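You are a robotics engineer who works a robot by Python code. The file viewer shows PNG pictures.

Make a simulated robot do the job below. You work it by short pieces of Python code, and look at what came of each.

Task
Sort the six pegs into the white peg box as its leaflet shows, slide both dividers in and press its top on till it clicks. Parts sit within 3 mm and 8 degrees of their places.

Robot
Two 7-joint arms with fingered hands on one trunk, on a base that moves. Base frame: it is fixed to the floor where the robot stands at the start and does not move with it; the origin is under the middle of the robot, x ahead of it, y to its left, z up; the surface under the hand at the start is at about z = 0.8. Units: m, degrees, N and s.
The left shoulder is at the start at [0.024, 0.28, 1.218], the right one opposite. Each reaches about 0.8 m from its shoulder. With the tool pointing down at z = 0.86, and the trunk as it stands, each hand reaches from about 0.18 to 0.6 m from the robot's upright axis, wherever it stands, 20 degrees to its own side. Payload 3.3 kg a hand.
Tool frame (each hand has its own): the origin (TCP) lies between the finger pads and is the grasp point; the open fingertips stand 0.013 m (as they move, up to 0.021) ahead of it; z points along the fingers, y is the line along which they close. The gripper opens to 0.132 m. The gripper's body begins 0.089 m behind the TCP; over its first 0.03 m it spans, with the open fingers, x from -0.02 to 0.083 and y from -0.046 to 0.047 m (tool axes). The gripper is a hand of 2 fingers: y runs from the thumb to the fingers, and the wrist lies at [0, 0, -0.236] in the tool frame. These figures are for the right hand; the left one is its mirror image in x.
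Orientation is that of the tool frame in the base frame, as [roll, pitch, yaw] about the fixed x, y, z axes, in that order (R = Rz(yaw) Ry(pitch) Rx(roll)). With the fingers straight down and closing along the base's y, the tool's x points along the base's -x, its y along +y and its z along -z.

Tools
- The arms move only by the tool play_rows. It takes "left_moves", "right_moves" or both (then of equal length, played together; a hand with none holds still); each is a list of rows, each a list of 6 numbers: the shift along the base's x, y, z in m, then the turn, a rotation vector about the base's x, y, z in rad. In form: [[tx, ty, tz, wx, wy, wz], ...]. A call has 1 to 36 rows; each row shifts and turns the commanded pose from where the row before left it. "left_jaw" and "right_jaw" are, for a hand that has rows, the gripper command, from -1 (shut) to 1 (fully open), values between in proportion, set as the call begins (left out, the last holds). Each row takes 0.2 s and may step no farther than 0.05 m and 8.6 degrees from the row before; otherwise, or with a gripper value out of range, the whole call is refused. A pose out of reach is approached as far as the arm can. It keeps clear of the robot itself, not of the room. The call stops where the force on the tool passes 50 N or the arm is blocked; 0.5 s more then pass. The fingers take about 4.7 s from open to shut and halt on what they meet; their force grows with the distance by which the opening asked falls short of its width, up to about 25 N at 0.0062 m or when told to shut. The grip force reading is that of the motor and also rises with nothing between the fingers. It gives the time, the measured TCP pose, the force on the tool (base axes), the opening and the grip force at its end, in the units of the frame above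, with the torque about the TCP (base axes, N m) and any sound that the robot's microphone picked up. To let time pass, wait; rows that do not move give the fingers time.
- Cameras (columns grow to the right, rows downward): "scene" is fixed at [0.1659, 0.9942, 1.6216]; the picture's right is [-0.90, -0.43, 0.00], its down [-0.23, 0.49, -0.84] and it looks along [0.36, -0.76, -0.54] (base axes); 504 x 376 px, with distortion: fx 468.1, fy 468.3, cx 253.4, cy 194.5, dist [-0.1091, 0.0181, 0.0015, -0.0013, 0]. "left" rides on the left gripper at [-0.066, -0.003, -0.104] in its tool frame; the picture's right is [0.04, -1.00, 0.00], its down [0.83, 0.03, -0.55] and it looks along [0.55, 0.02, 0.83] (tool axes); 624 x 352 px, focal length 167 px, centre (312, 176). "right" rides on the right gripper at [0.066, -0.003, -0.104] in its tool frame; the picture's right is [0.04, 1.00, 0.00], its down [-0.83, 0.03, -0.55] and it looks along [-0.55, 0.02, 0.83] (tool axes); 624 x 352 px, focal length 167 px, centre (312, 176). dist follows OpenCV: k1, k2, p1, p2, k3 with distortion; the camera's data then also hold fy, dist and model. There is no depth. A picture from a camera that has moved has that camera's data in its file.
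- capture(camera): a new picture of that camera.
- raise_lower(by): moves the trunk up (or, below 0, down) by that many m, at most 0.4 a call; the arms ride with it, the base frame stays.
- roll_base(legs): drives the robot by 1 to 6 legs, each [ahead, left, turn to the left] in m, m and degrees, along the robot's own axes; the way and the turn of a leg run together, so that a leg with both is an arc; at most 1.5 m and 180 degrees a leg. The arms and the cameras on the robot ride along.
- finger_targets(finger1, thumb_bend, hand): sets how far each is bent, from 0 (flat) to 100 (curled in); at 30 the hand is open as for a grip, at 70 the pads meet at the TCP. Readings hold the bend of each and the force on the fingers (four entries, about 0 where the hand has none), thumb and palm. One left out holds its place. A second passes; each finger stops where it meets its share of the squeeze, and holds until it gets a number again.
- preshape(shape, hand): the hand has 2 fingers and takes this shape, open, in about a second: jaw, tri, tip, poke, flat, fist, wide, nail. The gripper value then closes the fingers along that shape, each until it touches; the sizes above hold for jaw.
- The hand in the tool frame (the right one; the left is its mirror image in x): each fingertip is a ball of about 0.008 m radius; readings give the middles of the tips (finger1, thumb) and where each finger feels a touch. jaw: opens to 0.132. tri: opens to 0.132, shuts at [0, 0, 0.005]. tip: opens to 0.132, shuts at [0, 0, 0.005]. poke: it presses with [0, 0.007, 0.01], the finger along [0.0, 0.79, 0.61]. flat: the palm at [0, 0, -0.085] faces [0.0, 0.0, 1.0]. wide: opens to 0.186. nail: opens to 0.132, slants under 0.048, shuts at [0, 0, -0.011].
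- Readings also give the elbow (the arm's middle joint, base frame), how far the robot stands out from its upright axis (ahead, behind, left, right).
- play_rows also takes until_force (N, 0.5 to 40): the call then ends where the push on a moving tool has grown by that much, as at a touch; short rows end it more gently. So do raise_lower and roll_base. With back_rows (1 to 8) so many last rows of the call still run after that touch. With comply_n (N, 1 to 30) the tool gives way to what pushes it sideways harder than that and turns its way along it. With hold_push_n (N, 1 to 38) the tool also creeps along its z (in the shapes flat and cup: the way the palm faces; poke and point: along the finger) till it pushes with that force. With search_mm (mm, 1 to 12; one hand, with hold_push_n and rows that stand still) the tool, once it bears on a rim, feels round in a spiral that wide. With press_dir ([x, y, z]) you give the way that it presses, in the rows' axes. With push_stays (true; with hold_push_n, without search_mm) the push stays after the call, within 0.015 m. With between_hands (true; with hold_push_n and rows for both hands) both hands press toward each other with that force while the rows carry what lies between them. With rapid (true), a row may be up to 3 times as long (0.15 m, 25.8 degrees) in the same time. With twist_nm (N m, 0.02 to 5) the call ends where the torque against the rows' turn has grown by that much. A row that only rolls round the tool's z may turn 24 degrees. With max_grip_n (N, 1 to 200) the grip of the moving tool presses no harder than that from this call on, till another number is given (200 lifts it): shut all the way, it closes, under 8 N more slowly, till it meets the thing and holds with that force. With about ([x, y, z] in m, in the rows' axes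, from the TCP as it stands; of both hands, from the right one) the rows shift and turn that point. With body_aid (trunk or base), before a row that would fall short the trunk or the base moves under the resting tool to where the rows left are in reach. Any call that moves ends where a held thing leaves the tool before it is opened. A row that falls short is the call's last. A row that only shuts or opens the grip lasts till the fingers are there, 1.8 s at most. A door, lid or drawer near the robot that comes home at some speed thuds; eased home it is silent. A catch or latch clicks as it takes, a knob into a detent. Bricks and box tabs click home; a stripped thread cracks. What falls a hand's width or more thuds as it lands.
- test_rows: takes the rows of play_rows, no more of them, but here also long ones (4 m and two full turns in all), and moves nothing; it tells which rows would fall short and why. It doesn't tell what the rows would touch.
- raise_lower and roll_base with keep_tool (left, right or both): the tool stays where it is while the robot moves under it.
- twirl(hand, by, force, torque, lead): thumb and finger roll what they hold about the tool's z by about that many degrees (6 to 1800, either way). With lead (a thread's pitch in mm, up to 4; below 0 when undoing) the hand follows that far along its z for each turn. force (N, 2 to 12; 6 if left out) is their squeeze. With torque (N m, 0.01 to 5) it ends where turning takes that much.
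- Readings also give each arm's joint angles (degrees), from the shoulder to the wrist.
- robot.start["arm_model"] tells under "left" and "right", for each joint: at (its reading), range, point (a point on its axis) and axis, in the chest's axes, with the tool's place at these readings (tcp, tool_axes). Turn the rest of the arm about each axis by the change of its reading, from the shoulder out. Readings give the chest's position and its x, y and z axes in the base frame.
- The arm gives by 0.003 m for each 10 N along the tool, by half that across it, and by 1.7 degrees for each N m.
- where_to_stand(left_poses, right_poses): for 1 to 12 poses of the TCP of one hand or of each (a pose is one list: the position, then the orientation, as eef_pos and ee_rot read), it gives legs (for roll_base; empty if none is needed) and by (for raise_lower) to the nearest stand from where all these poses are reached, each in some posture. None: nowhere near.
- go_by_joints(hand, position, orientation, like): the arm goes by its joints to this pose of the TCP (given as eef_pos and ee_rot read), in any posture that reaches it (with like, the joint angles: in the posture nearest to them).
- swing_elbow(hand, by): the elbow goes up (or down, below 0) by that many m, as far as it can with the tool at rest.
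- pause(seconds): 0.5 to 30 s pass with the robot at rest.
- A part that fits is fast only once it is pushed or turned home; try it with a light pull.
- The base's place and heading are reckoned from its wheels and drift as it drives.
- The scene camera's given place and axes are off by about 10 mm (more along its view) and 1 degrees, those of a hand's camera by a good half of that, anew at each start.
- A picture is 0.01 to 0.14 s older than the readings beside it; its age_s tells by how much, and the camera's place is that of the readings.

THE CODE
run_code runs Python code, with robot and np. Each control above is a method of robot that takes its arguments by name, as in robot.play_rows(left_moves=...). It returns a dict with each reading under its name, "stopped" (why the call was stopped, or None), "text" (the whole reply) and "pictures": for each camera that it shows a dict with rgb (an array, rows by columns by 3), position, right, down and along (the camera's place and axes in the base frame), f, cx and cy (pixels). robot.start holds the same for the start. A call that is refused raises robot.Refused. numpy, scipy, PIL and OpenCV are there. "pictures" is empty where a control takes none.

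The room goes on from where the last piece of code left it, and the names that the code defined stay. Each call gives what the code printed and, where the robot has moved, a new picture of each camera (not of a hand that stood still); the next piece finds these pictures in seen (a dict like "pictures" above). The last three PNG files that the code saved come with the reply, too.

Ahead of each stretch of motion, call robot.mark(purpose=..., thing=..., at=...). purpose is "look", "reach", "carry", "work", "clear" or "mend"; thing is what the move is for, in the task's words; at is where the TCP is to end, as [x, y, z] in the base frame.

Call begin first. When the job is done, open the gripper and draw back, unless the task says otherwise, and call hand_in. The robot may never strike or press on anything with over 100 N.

Request:
begin()

```text
The code runs in /workdir/runs/start0.
t: 0.0
left_eef_pos: [0.2578, 0.1184, 1.1]
left_ee_rot: [-180.0, -0.1, -179.9]
left_ft_force: [0.7, 0.1, -0.3]
left_wrist_torque: [0.05, 0.0, 0.0]
left_grip_width: 0.1318
left_grip_force: 0.0
left_shape: jaw
left_bend: [30.0, 30.0]
left_finger forces: [0.0, 0.0, 0.0, 0.0, 0.0, 0.0]
left_fingertips: [[-0.0006, 0.074, 0.0057], [-0.0001, -0.0749, 0.0051]]
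left_joint angles: [131.5, 15.9, -86.6, 123.0, -78.5, 39.9, -67.5]
left_elbow: [0.2431, 0.3339, 1.4061]
right_eef_pos: [0.3891, -0.1269, 1.0356]
right_ee_rot: [-179.9, -0.1, -180.0]
right_ft_force: [0.3, -0.1, 0.0]
right_wrist_torque: [-0.01, -0.02, -0.01]
right_grip_width: 0.1319
right_grip_force: 0.1
right_shape: jaw
right_bend: [30.0, 30.0]
right_finger forces: [0.0, 0.0, 0.0, 0.1, 0.0, 0.0]
right_fingertips: [[0.0007, 0.0744, 0.0048], [0.0002, -0.0736, 0.0045]]
right_joint angles: [123.9, 10.2, -109.7, 94.7, -74.0, 30.8, 83.3]
right_elbow: [0.2777, -0.3045, 1.3674]
trunk travel left (down, up): [-0.499, 0.262]
robot x, y, heading: [0.0002, 0.0044, -0.1]
stands out: [0.431, 0.28, 0.392, 0.366]
chest position: [0.0092, 0.0001, 1.2178]
chest axes: [[0.9997, 0.0, -0.0234], [0.0, 1.0, -0.0001], [0.0234, 0.0001, 0.9997]]
at 0 s; pictures: scene, right, left
```

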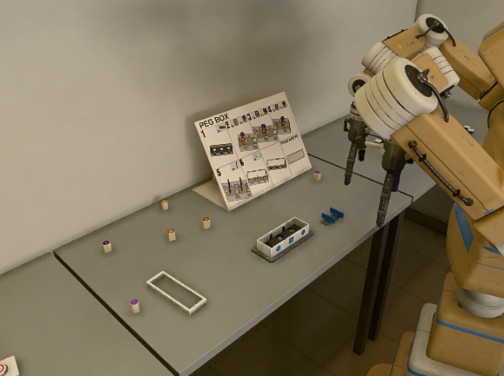

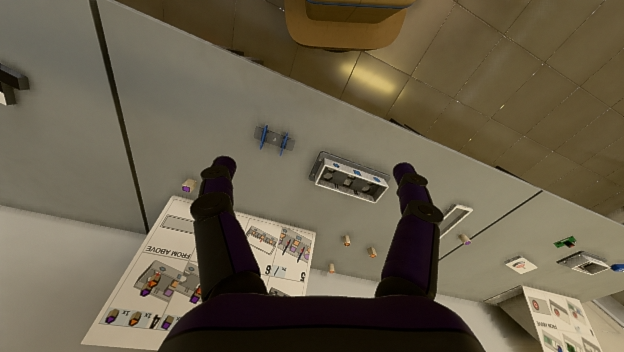

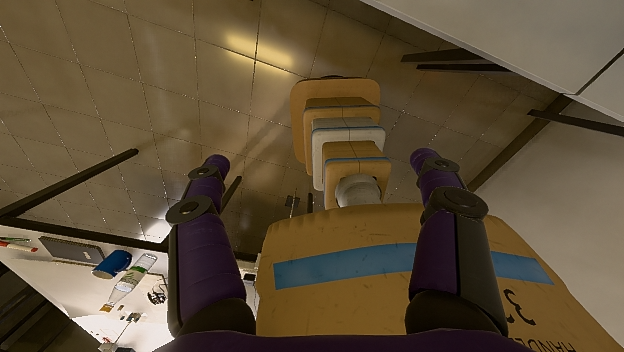

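```python
from PIL import Image
import cv2
P=robot.start['pictures']
for k,v in P.items():
    print(k,{a:b for a,b in v.items() if a!='rgb'})
print(robot.start.keys())
print(robot.start['arm_model'])
def crop(img,box,s,name):
    x0,y0,x1,y1=box
    im=Image.fromarray(img[y0:y1,x0:x1]).resize(((x1-x0)*s,(y1-y0)*s),Image.BICUBIC)
    im.save(name)
crop(P['scene']['rgb'],(180,80,330,220),8,'a.png')
crop(P['scene']['rgb'],(90,150,370,330),5,'b.png')
crop(np.ascontiguousarray(P['right']['rgb'][::-1,::-1]),(120,0,560,260),3,'c.png')
```

```text
scene {'position': array([0.1659, 0.9942, 1.6216]), 'right': array([-0.9036, -0.4284,  0.    ]), 'down': array([-0.2313,  0.4878, -0.8417]), 'along': array([ 0.3606, -0.7606, -0.5399]), 'f': 468.1, 'cx': 253.4, 'cy': 194.5, 'fy': 468.3, 'dist': array([-0.1091,  0.0181,  0.0015, -0.0013,  0.    ]), 'model': 'radial', 'age_s': 0.016}
right {'position': array([ 0.324 , -0.1304,  1.1406]), 'right': array([-0.0425,  0.9991, -0.0018]), 'down': array([0.8334, 0.0365, 0.5514]), 'along': array([ 0.551 ,  0.022 , -0.8342]), 'f': 167.4, 'cx': 312.0, 'cy': 176.0, 'age_s': 0.042}
left {'position': array([0.3234, 0.1152, 1.2037]), 'right': array([-4.150e-02, -9.992e-01,  9.000e-04]), 'down': array([-0.8318,  0.0351,  0.554 ]), 'along': array([-0.5535,  0.0223, -0.8325]), 'f': 167.4, 'cx': 312.0, 'cy': 176.0, 'age_s': 0.034}
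dict_keys(['stopped', 'text', 't', 'left_eef_pos', 'left_ee_rot', 'left_ft_force', 'left_wrist_torque', 'left_grip_width', 'left_grip_force', 'left_shape', 'left_bend', 'left_finger forces', 'left_fingertips', 'left_joint angles', 'left_elbow', 'right_eef_pos', 'right_ee_rot', 'right_ft_force', 'right_wrist_torque', 'right_grip_width', 'right_grip_force', 'right_shape', 'right_bend', 'right_finger forces', 'right_fingertips', 'right_joint angles', 'right_elbow', 'trunk travel left (down, up)', 'robot x, y, heading', 'stands out', 'chest position', 'chest axes', 'pictures', 'arm_model'])
{'left': {'at': [131.47, 15.87, -86.62, 123.01, -78.53, 39.86, -67.48], 'range': [[-66.0, 170.0], [-23.0, 147.0], [-147.0, 147.0], [2.0, 144.0], [-84.0, 84.0], [-115.0, 115.0], [-172.0, 172.0]], 'point': [[0.0156, 0.2141, 0.0009], [0.0156, 0.2801, 0.0009], [0.0784, 0.304, 0.0568], [0.2295, 0.3325, 0.1935], [0.199, 0.1353, 0.1806], [0.2423, 0.1179, 0.1274], [0.2437, 0.1179, 0.0724]], 'axis': [[0.0, -1.0, -0.0001], [-0.6649, -0.0001, 0.747], [-0.7185, -0.2733, -0.6396], [0.6757, -0.0566, -0.735], [-0.6923, 0.2939, -0.6591], [0.3827, 0.9238, 0.01], [-0.026, -0.0001, 0.9997]], 'slides': [False, False, False, False, False, False, False], 'tcp': [0.2484, 0.1179, -0.1089], 'tool_axes': [[-0.9997, -0.0002, -0.026], [-0.0002, 1.0, 0.0001], [0.026, 0.0001, -0.9997]]}, 'right': {'at': [123.85, 10.17, -109.7, 94.67, -74.04, 30.83, 83.27], 'range': [[-66.0, 170.0], [-23.0, 147.0], [-147.0, 147.0], [2.0, 144.0], [-84.0, 84.0], [-115.0, 115.0], [-172.0, 172.0]], 'point': [[0.0156, -0.2143, 0.0009], [0.0156, -0.2803, 0.0009], [0.0869, -0.2957, 0.049], [0.2623, -0.3055, 0.1561], [0.3374, -0.1226, 0.1256], [0.3749, -0.1269, 0.0658], [0.3763, -0.127, 0.0108]], 'axis': [[0.0, -1.0, -0.0001], [0.56, 0.0001, -0.8285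], [0.8155, -0.1766, 0.5512], [-0.478, 0.3317, 0.8133], [0.8393, -0.1005, 0.5342], [0.1176, 0.9931, 0.0022], [0.0256, -0.0009, -0.9997]], 'slides': [False, False, False, False, False, False, False], 'tcp': [0.381, -0.1271, -0.1705], 'tool_axes': [[-0.9997, 0.0003, -0.0256], [0.0003, 1.0, -0.0009], [0.0256, -0.0009, -0.9997]]}}
at 0 s; pictures: a.png, b.png, c.png
```

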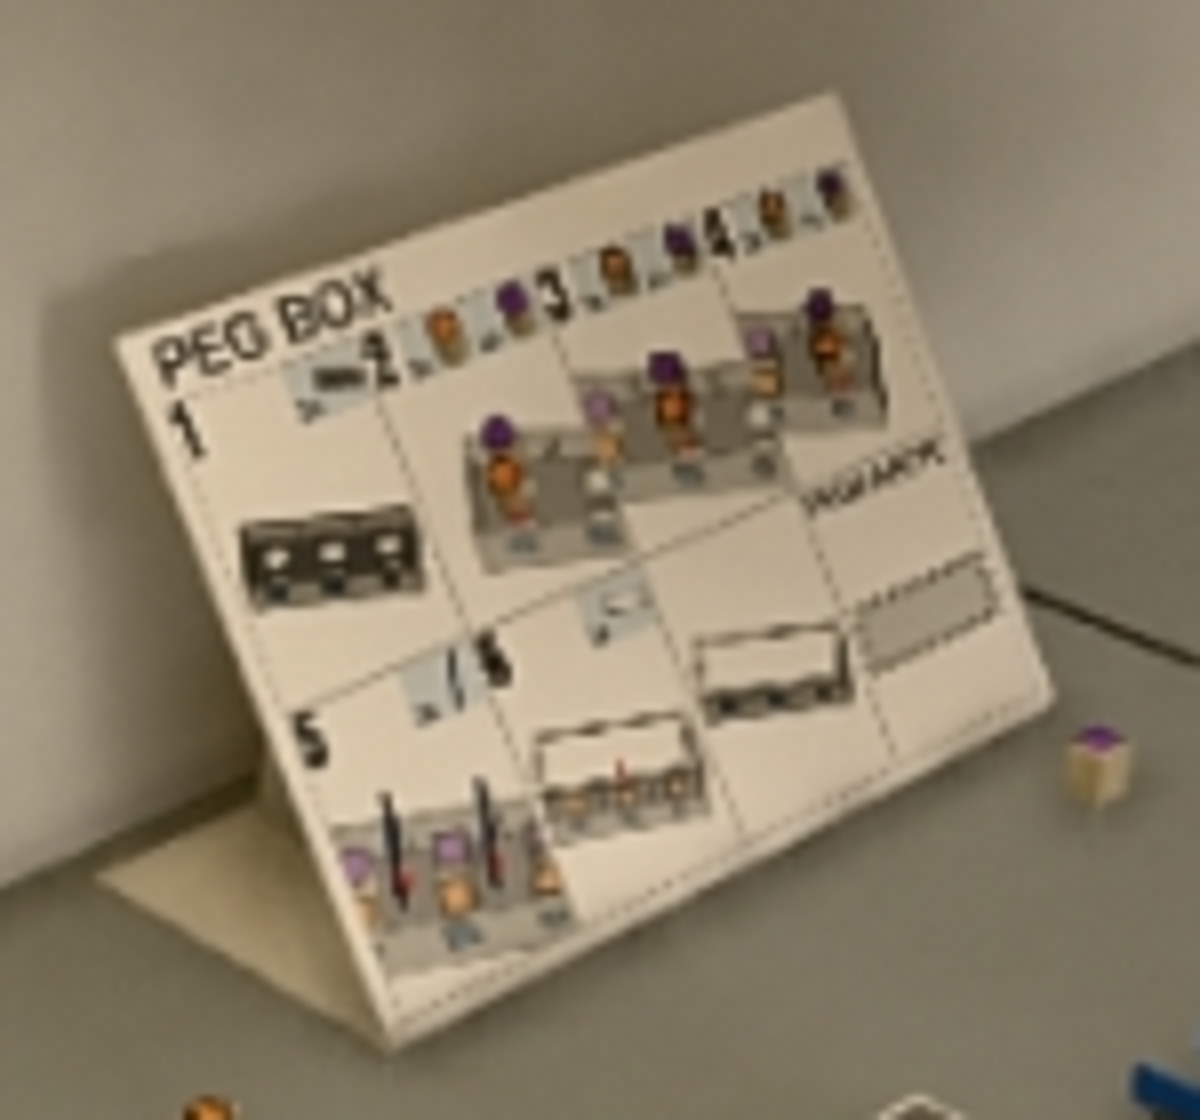

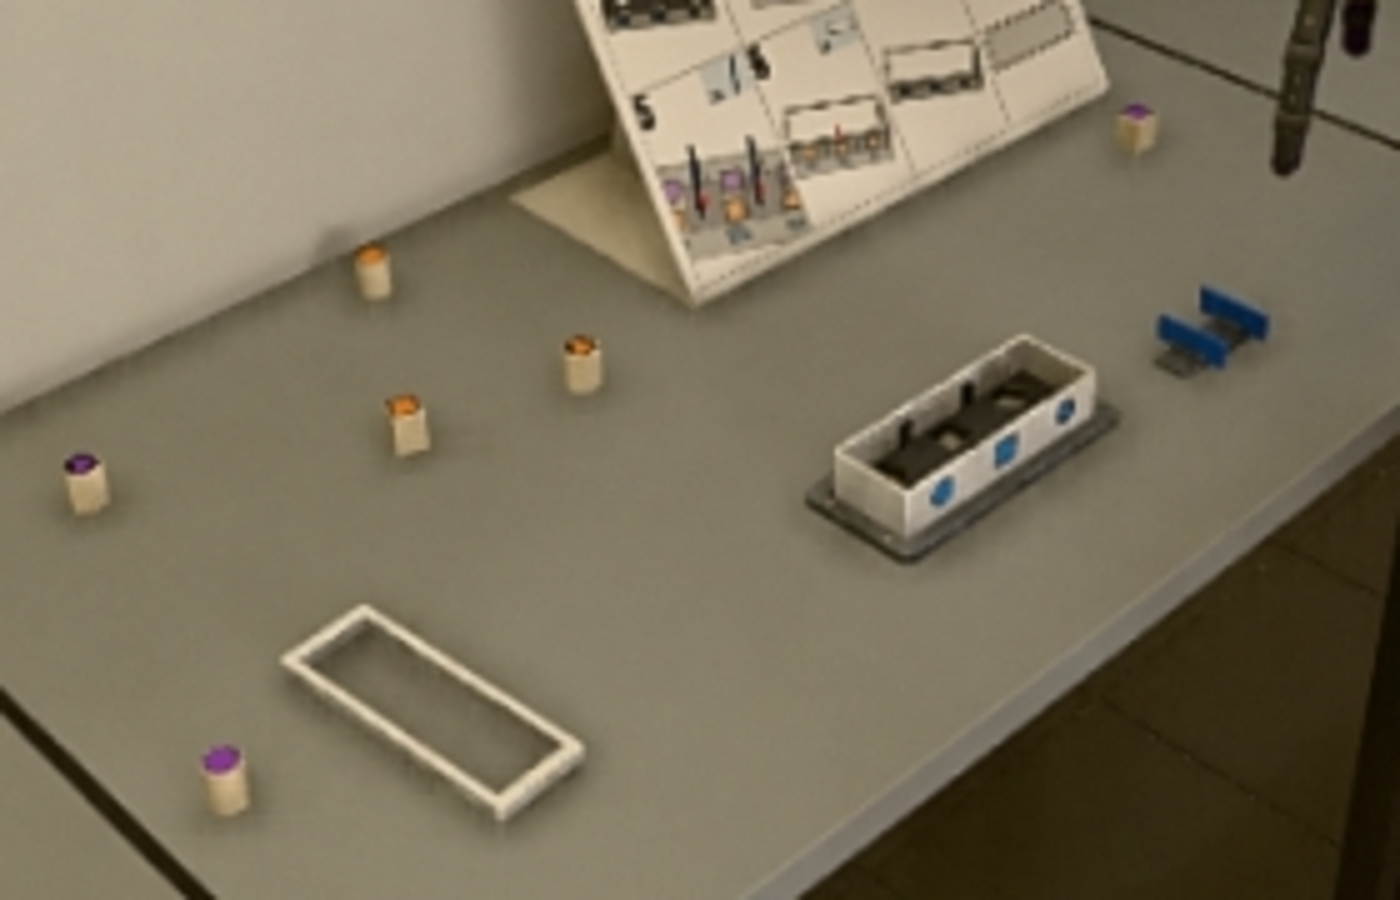

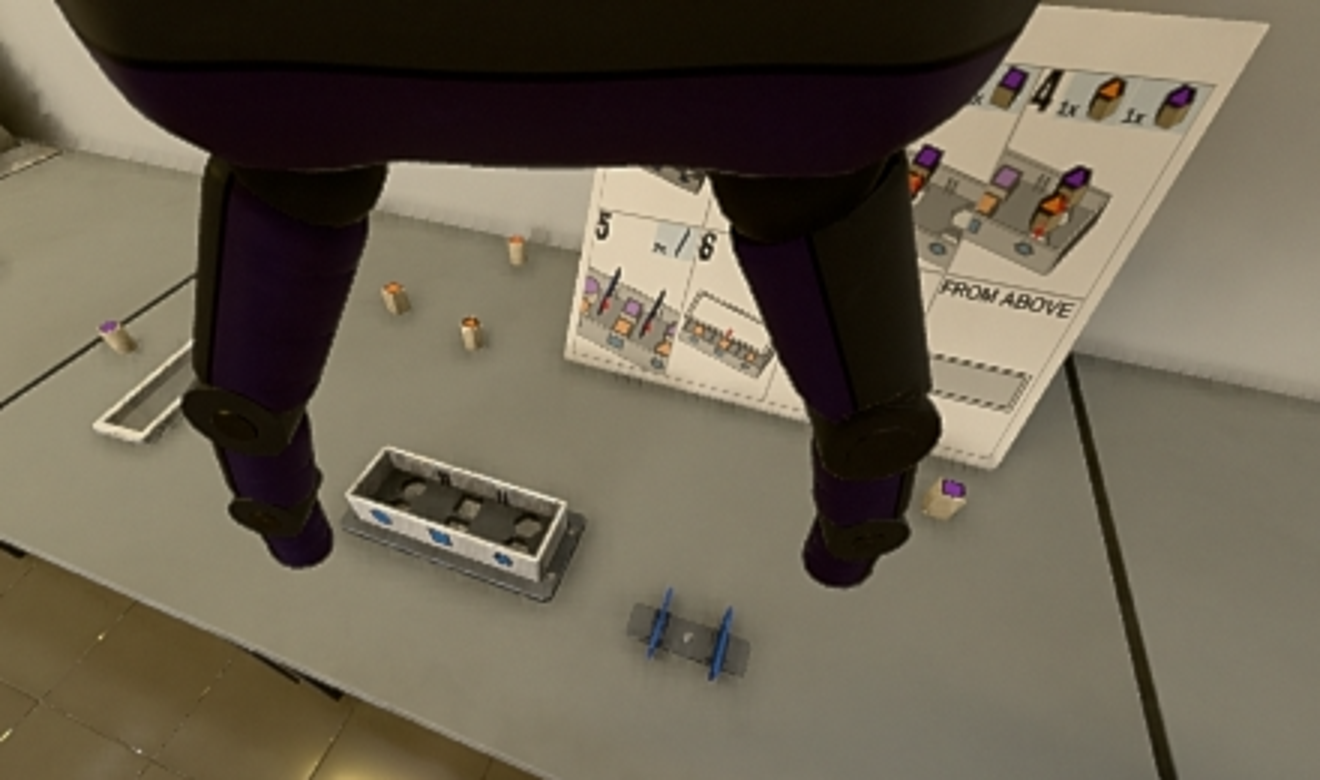

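```python
from scipy.spatial.transform import Rotation as Rot
def cap(cam,n=1):
    acc=[]
    for i in range(n):
        r=robot.capture(camera=cam)
        p=r['pictures'][cam]
        acc.append(p['rgb'].astype(np.float32))
    p=dict(p); p['rgb']=np.clip(np.mean(acc,0)+.5,0,255).astype(np.uint8); p['sd']=np.std(acc,0).mean()
    return p
def ray(p,u,v):
    if 'dist' in p:
        K=np.array([[p['f'],0,p['cx']],[0,p['fy'],p['cy']],[0,0,1]])
        x,y=cv2.undistortPoints(np.array([[[u,v]]],float),K,np.array(p['dist']))[0,0]
    else:
        x=(u-p['cx'])/p['f']; y=(v-p['cy'])/p['f']
    d=p['along']+x*p['right']+y*p['down']
    return np.array(p['position']),d/np.linalg.norm(d)
def onz(p,u,v,z):
    o,d=ray(p,u,v); return o+d*(z-o[2])/d[2]
def proj(p,X):
    X=np.atleast_2d(X)-p['position']
    c=np.stack([X@p['right'],X@p['down'],X@p['along']],1)
    if 'dist' in p:
        K=np.array([[p['f'],0,p['cx']],[0,p['fy'],p['cy']],[0,0,1]])
        return cv2.projectPoints(c,np.zeros(3),np.zeros(3),K,np.array(p['dist']))[0][:,0]
    return np.stack([p['cx']+p['f']*c[:,0]/c[:,2],p['cy']+p['f']*c[:,1]/c[:,2]],1)
def tri(*obs):
    A=np.zeros((3,3));b=np.zeros(3)
    rs=[ray(*o) for o in obs]
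    for o,d in rs:
        M=np.eye(3)-np.outer(d,d);A+=M;b+=M@o
    X=np.linalg.solve(A,b)
    return X,[float(np.linalg.norm(np.cross(X-o,d))) for o,d in rs]
import time
t=time.time()
S0=cap('scene',8); R0=cap('right',8)
print(S0['sd'],R0['sd'],time.time()-t)
from PIL import ImageDraw
def zoom(p,box,s,name,pts=None,flip=False,grid=10,gain=1.0,lines=None):
    img=p['rgb'] if isinstance(p,dict) else p
    x0,y0,x1,y1=box
    a=img[y0:y1,x0:x1]
    if gain!=1: a=(255*(a/255.)**(1/gain)).astype(np.uint8)
    im=Image.fromarray(a).resize(((x1-x0)*s,(y1-y0)*s),Image.BICUBIC)
    W,H=im.size
    if flip: im=im.rotate(180)
    def T(u,v):
        X=(u-x0+.5)*s;Y=(v-y0+.5)*s
        return (W-X,H-Y) if flip else (X,Y)
    d=ImageDraw.Draw(im)
    if grid:
        for u in range((x0//grid+1)*grid,x1,grid):
            X,_=T(u,0); d.line([(X,0),(X,8)],fill=(255,255,0)); d.text((X+2,8),str(u),fill=(255,255,0))
        for v in range((y0//grid+1)*grid,y1,grid):
            _,Y=T(0,v); d.line([(0,Y),(8,Y)],fill=(255,255,0)); d.text((10,Y-5),str(v),fill=(255,255,0))
    if pts is not None:
        for u,v in pts:
            X,Y=T(u,v); d.ellipse([X-2,Y-2,X+2,Y+2],fill=(255,0,0))
    if lines is not None:
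        for L in lines:
            d.line([T(u,v) for u,v in L],fill=(0,255,0))
    im.save(name)
zoom(S0,(245,195,350,270),12,'a.png')
zoom(R0,(245,115,400,215),9,'b.png',flip=True)
zoom(R0,(75,190,325,352),6,'c.png',flip=True)
```

```text
0.6897683 3.7062418 6.602170705795288
at 0 s; pictures: a.png, b.png, c.png
```

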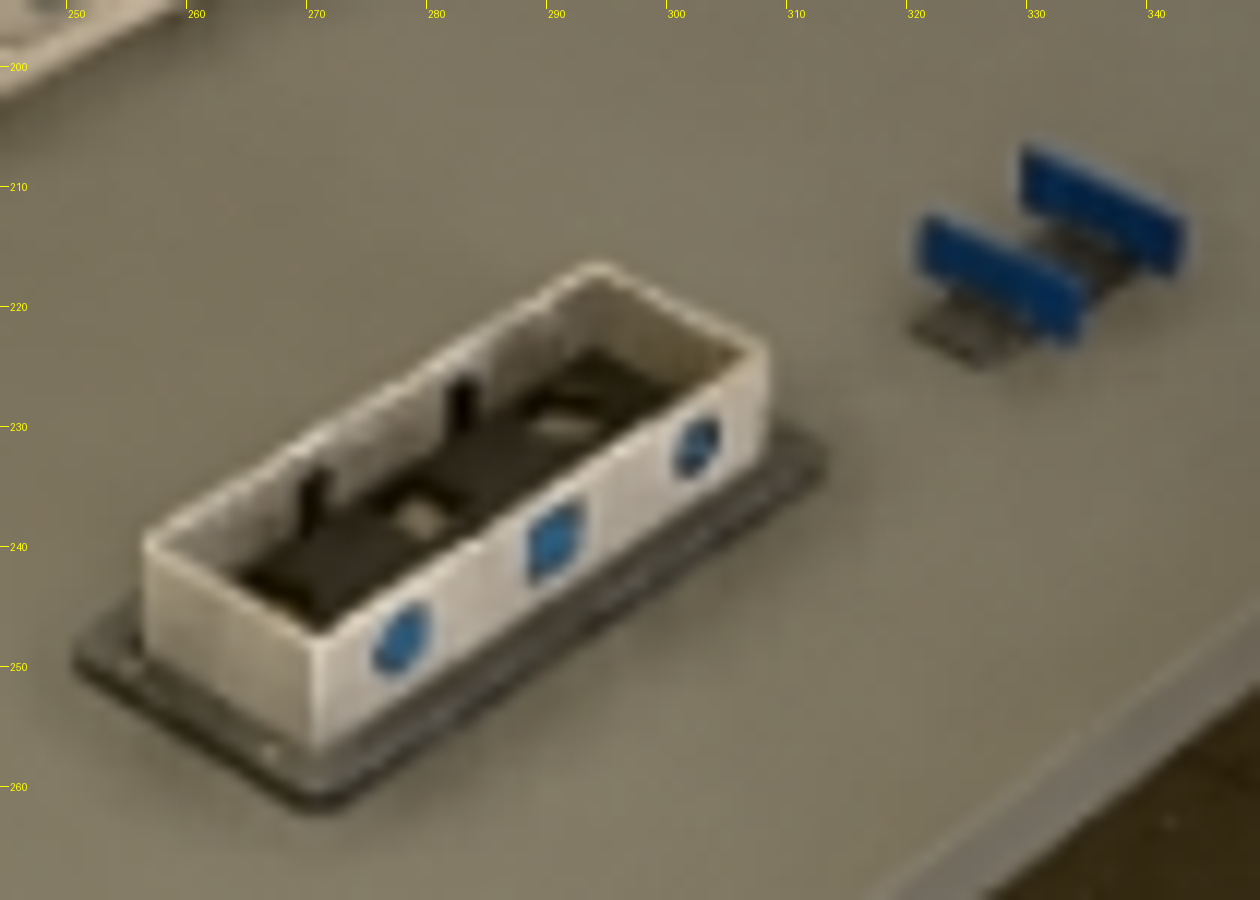

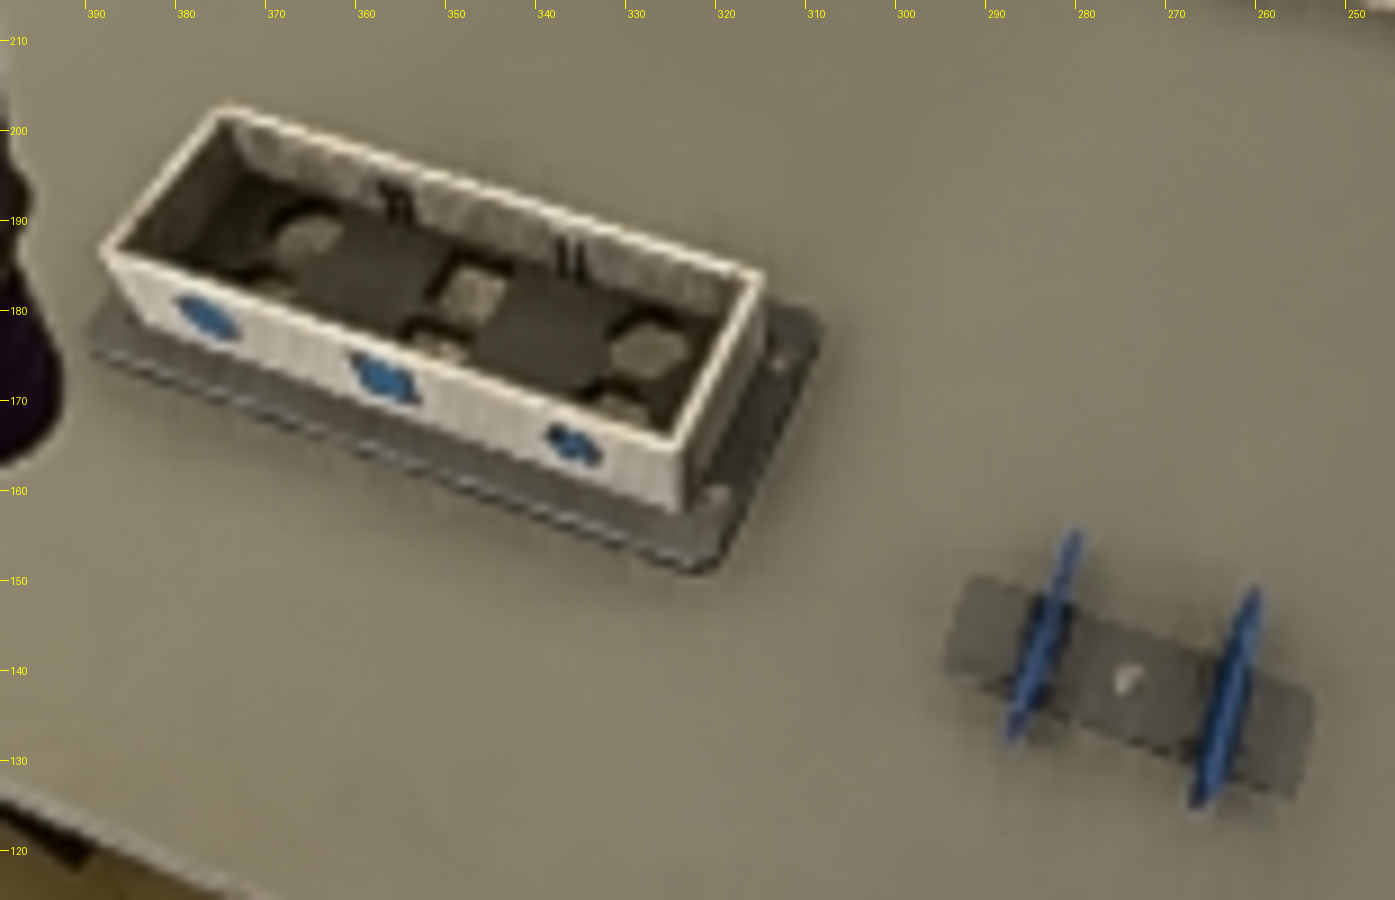

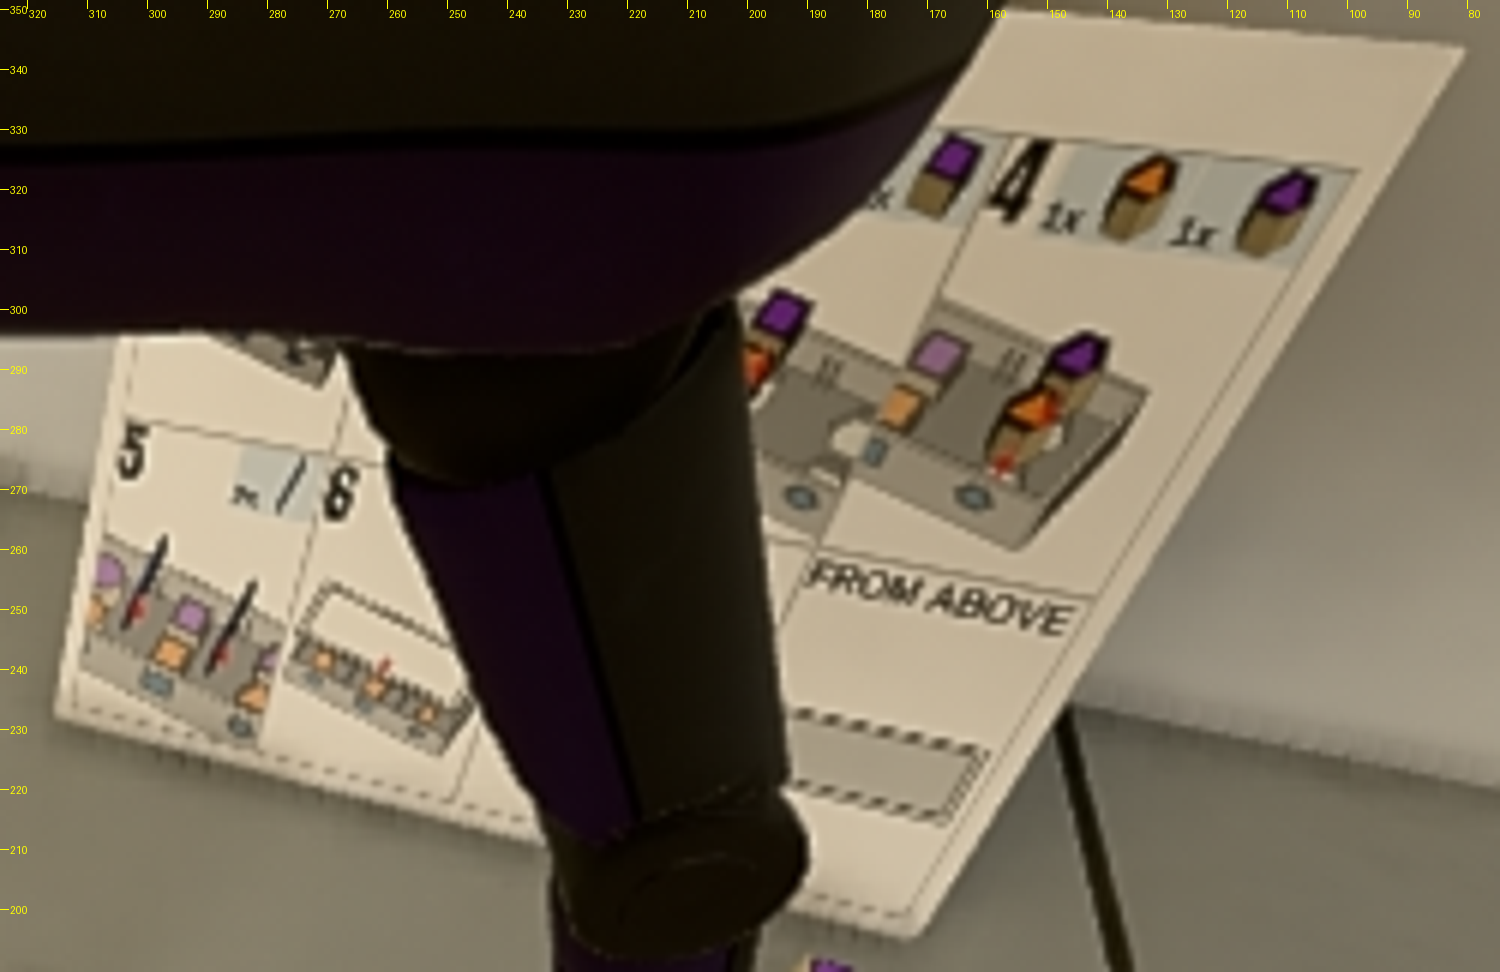

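```python
def uv(box,s,X,Y,flip=False):
    x0,y0,x1,y1=box
    if flip: X=(x1-x0)*s-X; Y=(y1-y0)*s-Y
    return X/s+x0-.5, Y/s+y0-.5
bs=(245,195,350,270); br=(245,115,400,215)
pairs={'FL':((318,640),(105,252)),'FR':((765,347),(675,443)),'BR':((597,266),(760,275)),'BL':((148,541),(225,108)),
'd1b':((925,212),(1077,530)),'d1f':((1090,290),(1013,742)),'d2b':((1025,143),(1256,590)),'d2f':((1188,215),(1200,808))}
for k,(a,b) in pairs.items():
    print(k,*tri((S0,*uv(bs,12,*a)),(R0,*uv(br,9,*b,flip=True))))
zoom(S0,(95,190,225,320),9,'a.png')
zoom(R0,(320,195,490,285),8,'b.png',flip=True)
zoom(S0,(290,150,420,240),9,'c.png')
```

```text
FL [0.55780421 0.06632198 0.8080616 ] [0.007200001834230898, 0.007200001834230844]
FR [ 0.5073197  -0.0932768   0.80165947] [0.008201008327063596, 0.008201008327063834]
BR [ 0.55958486 -0.11155995  0.80116923] [0.009931738182583617, 0.00993173818258366]
BL [0.61020366 0.04693856 0.80728632] [0.008498902669210483, 0.008498902669210655]
d1b [ 0.49891993 -0.19908581  0.77819573] [0.008200477700459547, 0.008200477700459513]
d1f [ 0.44514167 -0.18104977  0.77718957] [0.004332440482800701, 0.00433244048280089]
d2b [ 0.48544158 -0.2453212   0.77529357] [0.00782082270169668, 0.007820822701696623]
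d2f [ 0.43141603 -0.22550193  0.77654055] [0.004002437246100533, 0.004002437246100478]
at 0 s; pictures: a.png, b.png, c.png
```

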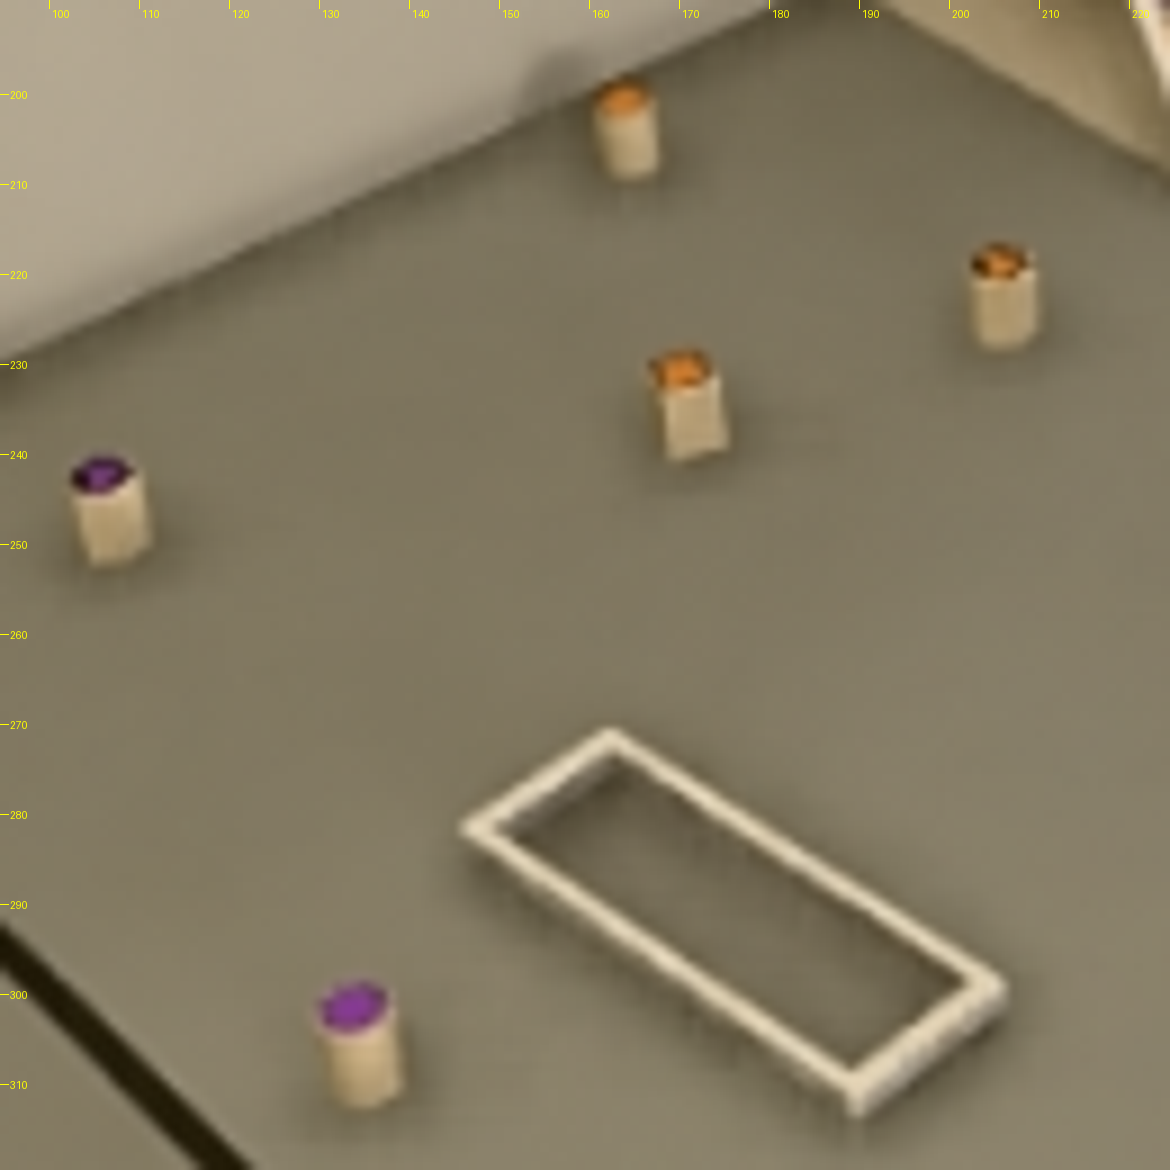

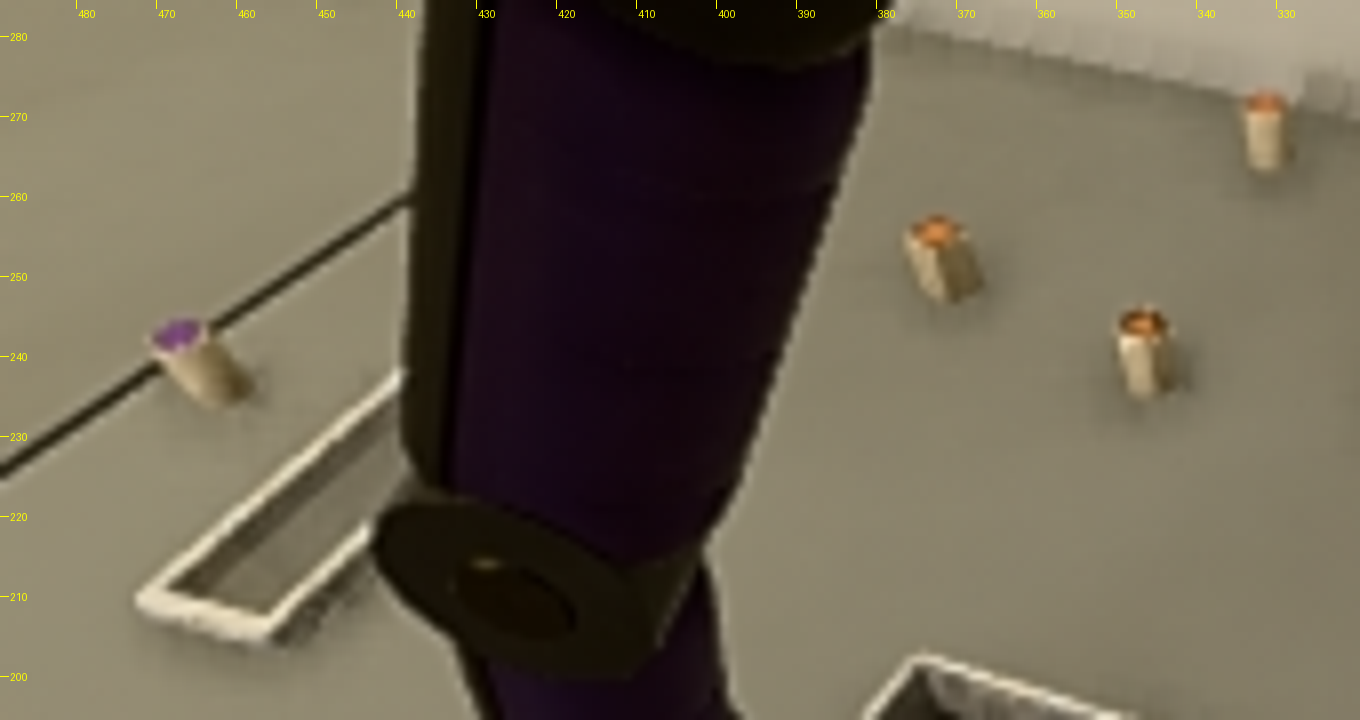

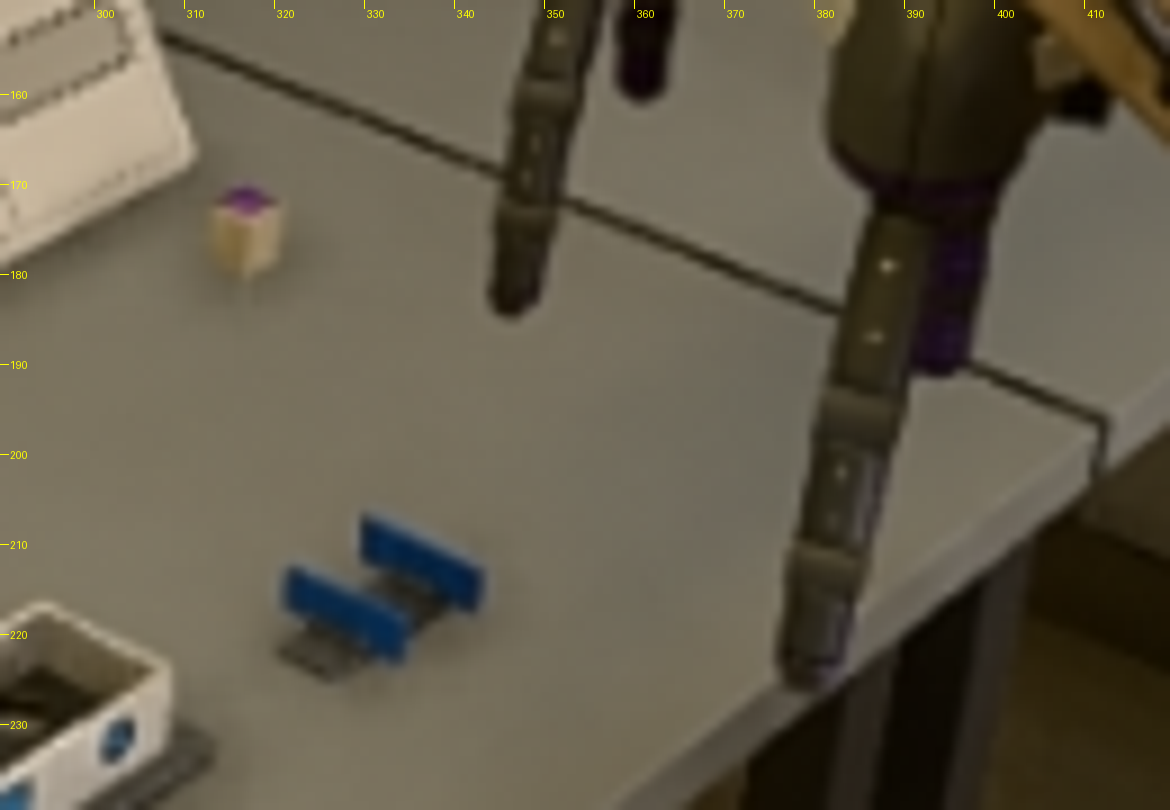

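```python
ba=(95,190,225,320); bb=(320,195,490,285); bc=(290,150,420,240)
sc={'or':uv(ba,9,622,98),'oh':uv(ba,9,999,262),'os':uv(ba,9,682,369),'ph':uv(ba,9,101,474),'pr':uv(ba,9,353,1006),'ps':uv(bc,9,246,201),
'l1':uv(ba,9,612,732),'l2':uv(ba,9,463,827),'l3':uv(ba,9,857,1095),'l4':uv(ba,9,1003,985)}
rc={'or':uv(bb,8,1264,102,True),'oh':uv(bb,8,1143,323,True),'os':uv(bb,8,935,232,True),'pr':uv(bb,8,177,334,True),'l3':uv(bb,8,138,598,True),'l4':uv(bb,8,272,630,True),'ps':(185.7,188.6)}
for k in sc:
    print(k,onz(S0,*sc[k],0.79).round(3), tri((S0,*sc[k]),(R0,*rc[k])) if k in rc else '')
st=robot.start
def pose(r,h): return np.array(r[h+'_eef_pos']),Rot.from_euler('xyz',r[h+'_ee_rot'],degrees=True).as_matrix()
for h in('left','right'):
    p,R=pose(st,h)
    for t in st[h+'_fingertips']:
        print(h,(p+R@t).round(3),proj(S0,p+R@t))
print([uv(bc,9,*a) for a in[(810,658),(938,348),(513,294),(641,80)]])
print(robot.where_to_stand.__doc__)
print([a for a in dir(robot) if not a.startswith('_')])
```

```text
or [ 0.969 -0.021  0.79 ] (array([ 0.97449895, -0.02490635,  0.79873808]), [0.011022671723290633, 0.011022671723290831])
oh [0.795 0.008 0.79 ] (array([0.80097808, 0.00579415, 0.79818898]), [0.010402992774602868, 0.010402992774602896])
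os [0.859 0.105 0.79 ] (array([0.86141231, 0.10570567, 0.79982283]), [0.009018006487184031, 0.009018006487184036])
ph [0.996 0.232 0.79 ] 
pr [0.779 0.385 0.79 ] (array([0.77558586, 0.39136623, 0.80394507]), [0.005875556850536842, 0.0058755568505371395])
ps [ 0.581 -0.41   0.79 ] (array([ 0.60041101, -0.44894065,  0.77991385]), [0.014641036610538196, 0.014641036610538498])
l1 [0.778 0.262 0.79 ] 
l2 [0.794 0.314 0.79 ] 
l3 [0.638 0.353 0.79 ] (array([0.64666055, 0.34666913, 0.78697378]), [0.006195606165734941, 0.006195606165734834])
l4 [0.623 0.301 0.79 ] (array([0.63402263, 0.2922811 , 0.78505642]), [0.007074311499841587, 0.0070743114998412775])
left [0.258 0.192 1.094] [[383.33147953 210.23254851]]
left [0.258 0.044 1.095] [[397.41509617 176.00469424]]
right [ 0.388 -0.053  1.031] [[349.68954457 169.34386075]]
right [ 0.389 -0.201  1.031] [[363.51610082 145.73724982]]
[(379.5, 222.61111111111111), (393.72222222222223, 188.16666666666666), (346.5, 182.16666666666666), (360.72222222222223, 158.38888888888889)]
None
['Refused', 'start']
at 0 s; pictures: none, as the robot has not moved
```

```python
from scipy.optimize import least_squares
def adj(p,d):
    q=dict(p); R=Rot.from_rotvec(d[3:6]).as_matrix()
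    q['position']=p['position']+d[:3]
    for k in('right','down','along'): q[k]=R@p[k]
    return q
tipsW=[];
for h in('left','right'):
    p,R=pose(st,h)
    for t in st[h+'_fingertips']: tipsW.append(p+R@t)
tipsW=np.array(tipsW); tipsU=np.array([uv(bc,9,*a) for a in[(810,658),(938,348),(513,294),(641,80)]])
OB={k:(uv(bs,12,*a),uv(br,9,*b,flip=True)) for k,(a,b) in pairs.items()}
for k in rc: OB[k]=(sc[k],rc[k])
names=list(OB)
def res(x):
    s=adj(S0,x[:6]); r=adj(R0,x[6:12]); X=x[12:].reshape(-1,3)
    e=[(proj(s,tipsW)-tipsU).ravel()/0.6,(proj(s,X)-[OB[k][0] for k in names]).ravel()/.5,(proj(r,X)-[OB[k][1] for k in names]).ravel()/.5,
       x[:3]/.01,x[3:6]/.017,x[6:9]/.005,x[9:12]/.009]
    z=X[[names.index(k) for k in('or','oh','os','pr','ps')],2]; e.append((z-z.mean())/.001)
    z=X[:4,2]; e.append((z-z.mean())/.001)
    return np.concatenate(e)
x0=np.concatenate([np.zeros(12)]+[tri((S0,*OB[k][0]),(R0,*OB[k][1]))[0] for k in names])
o=least_squares(res,x0,loss='soft_l1'); print(o.cost,o.x[:12].round(4))
dS=o.x[:6].copy(); S0c=adj(S0,dS); R0c=adj(R0,o.x[6:12])
X0={k:v for k,v in zip(names,o.x[12:].reshape(-1,3))}
for k in X0: print(k,X0[k].round(4))
L0=cap('left',4)
zoom(S0,(0,0,504,376),3,'a.png',grid=20,gain=1.4)
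zoom(L0,(150,50,520,352),4,'b.png',grid=20,gain=1.6)
zoom(R0,(0,0,624,352),2,'c.png',grid=20,gain=1.6)
```

```text
7.522996165824039 [-0.0054 -0.0005  0.0075 -0.0199 -0.008  -0.0006 -0.0061 -0.0023  0.0053
  0.0046 -0.0132  0.0006]
FL [0.5501 0.0551 0.8374]
FR [ 0.498  -0.0977  0.8377]
BR [ 0.5486 -0.115   0.8374]
BL [0.6014 0.037  0.8372]
d1b [ 0.4867 -0.1939  0.8235]
d1f [ 0.4348 -0.1766  0.8236]
d2b [ 0.472  -0.234   0.8253]
d2f [ 0.4205 -0.2149  0.8276]
or [ 0.9642 -0.0313  0.8291]
oh [ 0.7905 -0.0014  0.8287]
os [0.8518 0.0969 0.8288]
pr [0.7686 0.3788 0.8287]
l3 [0.6408 0.3327 0.8111]
l4 [0.6279 0.2785 0.8099]
ps [ 0.5819 -0.4249  0.8291]
at 0 s; pictures: a.png, b.png, c.png
```

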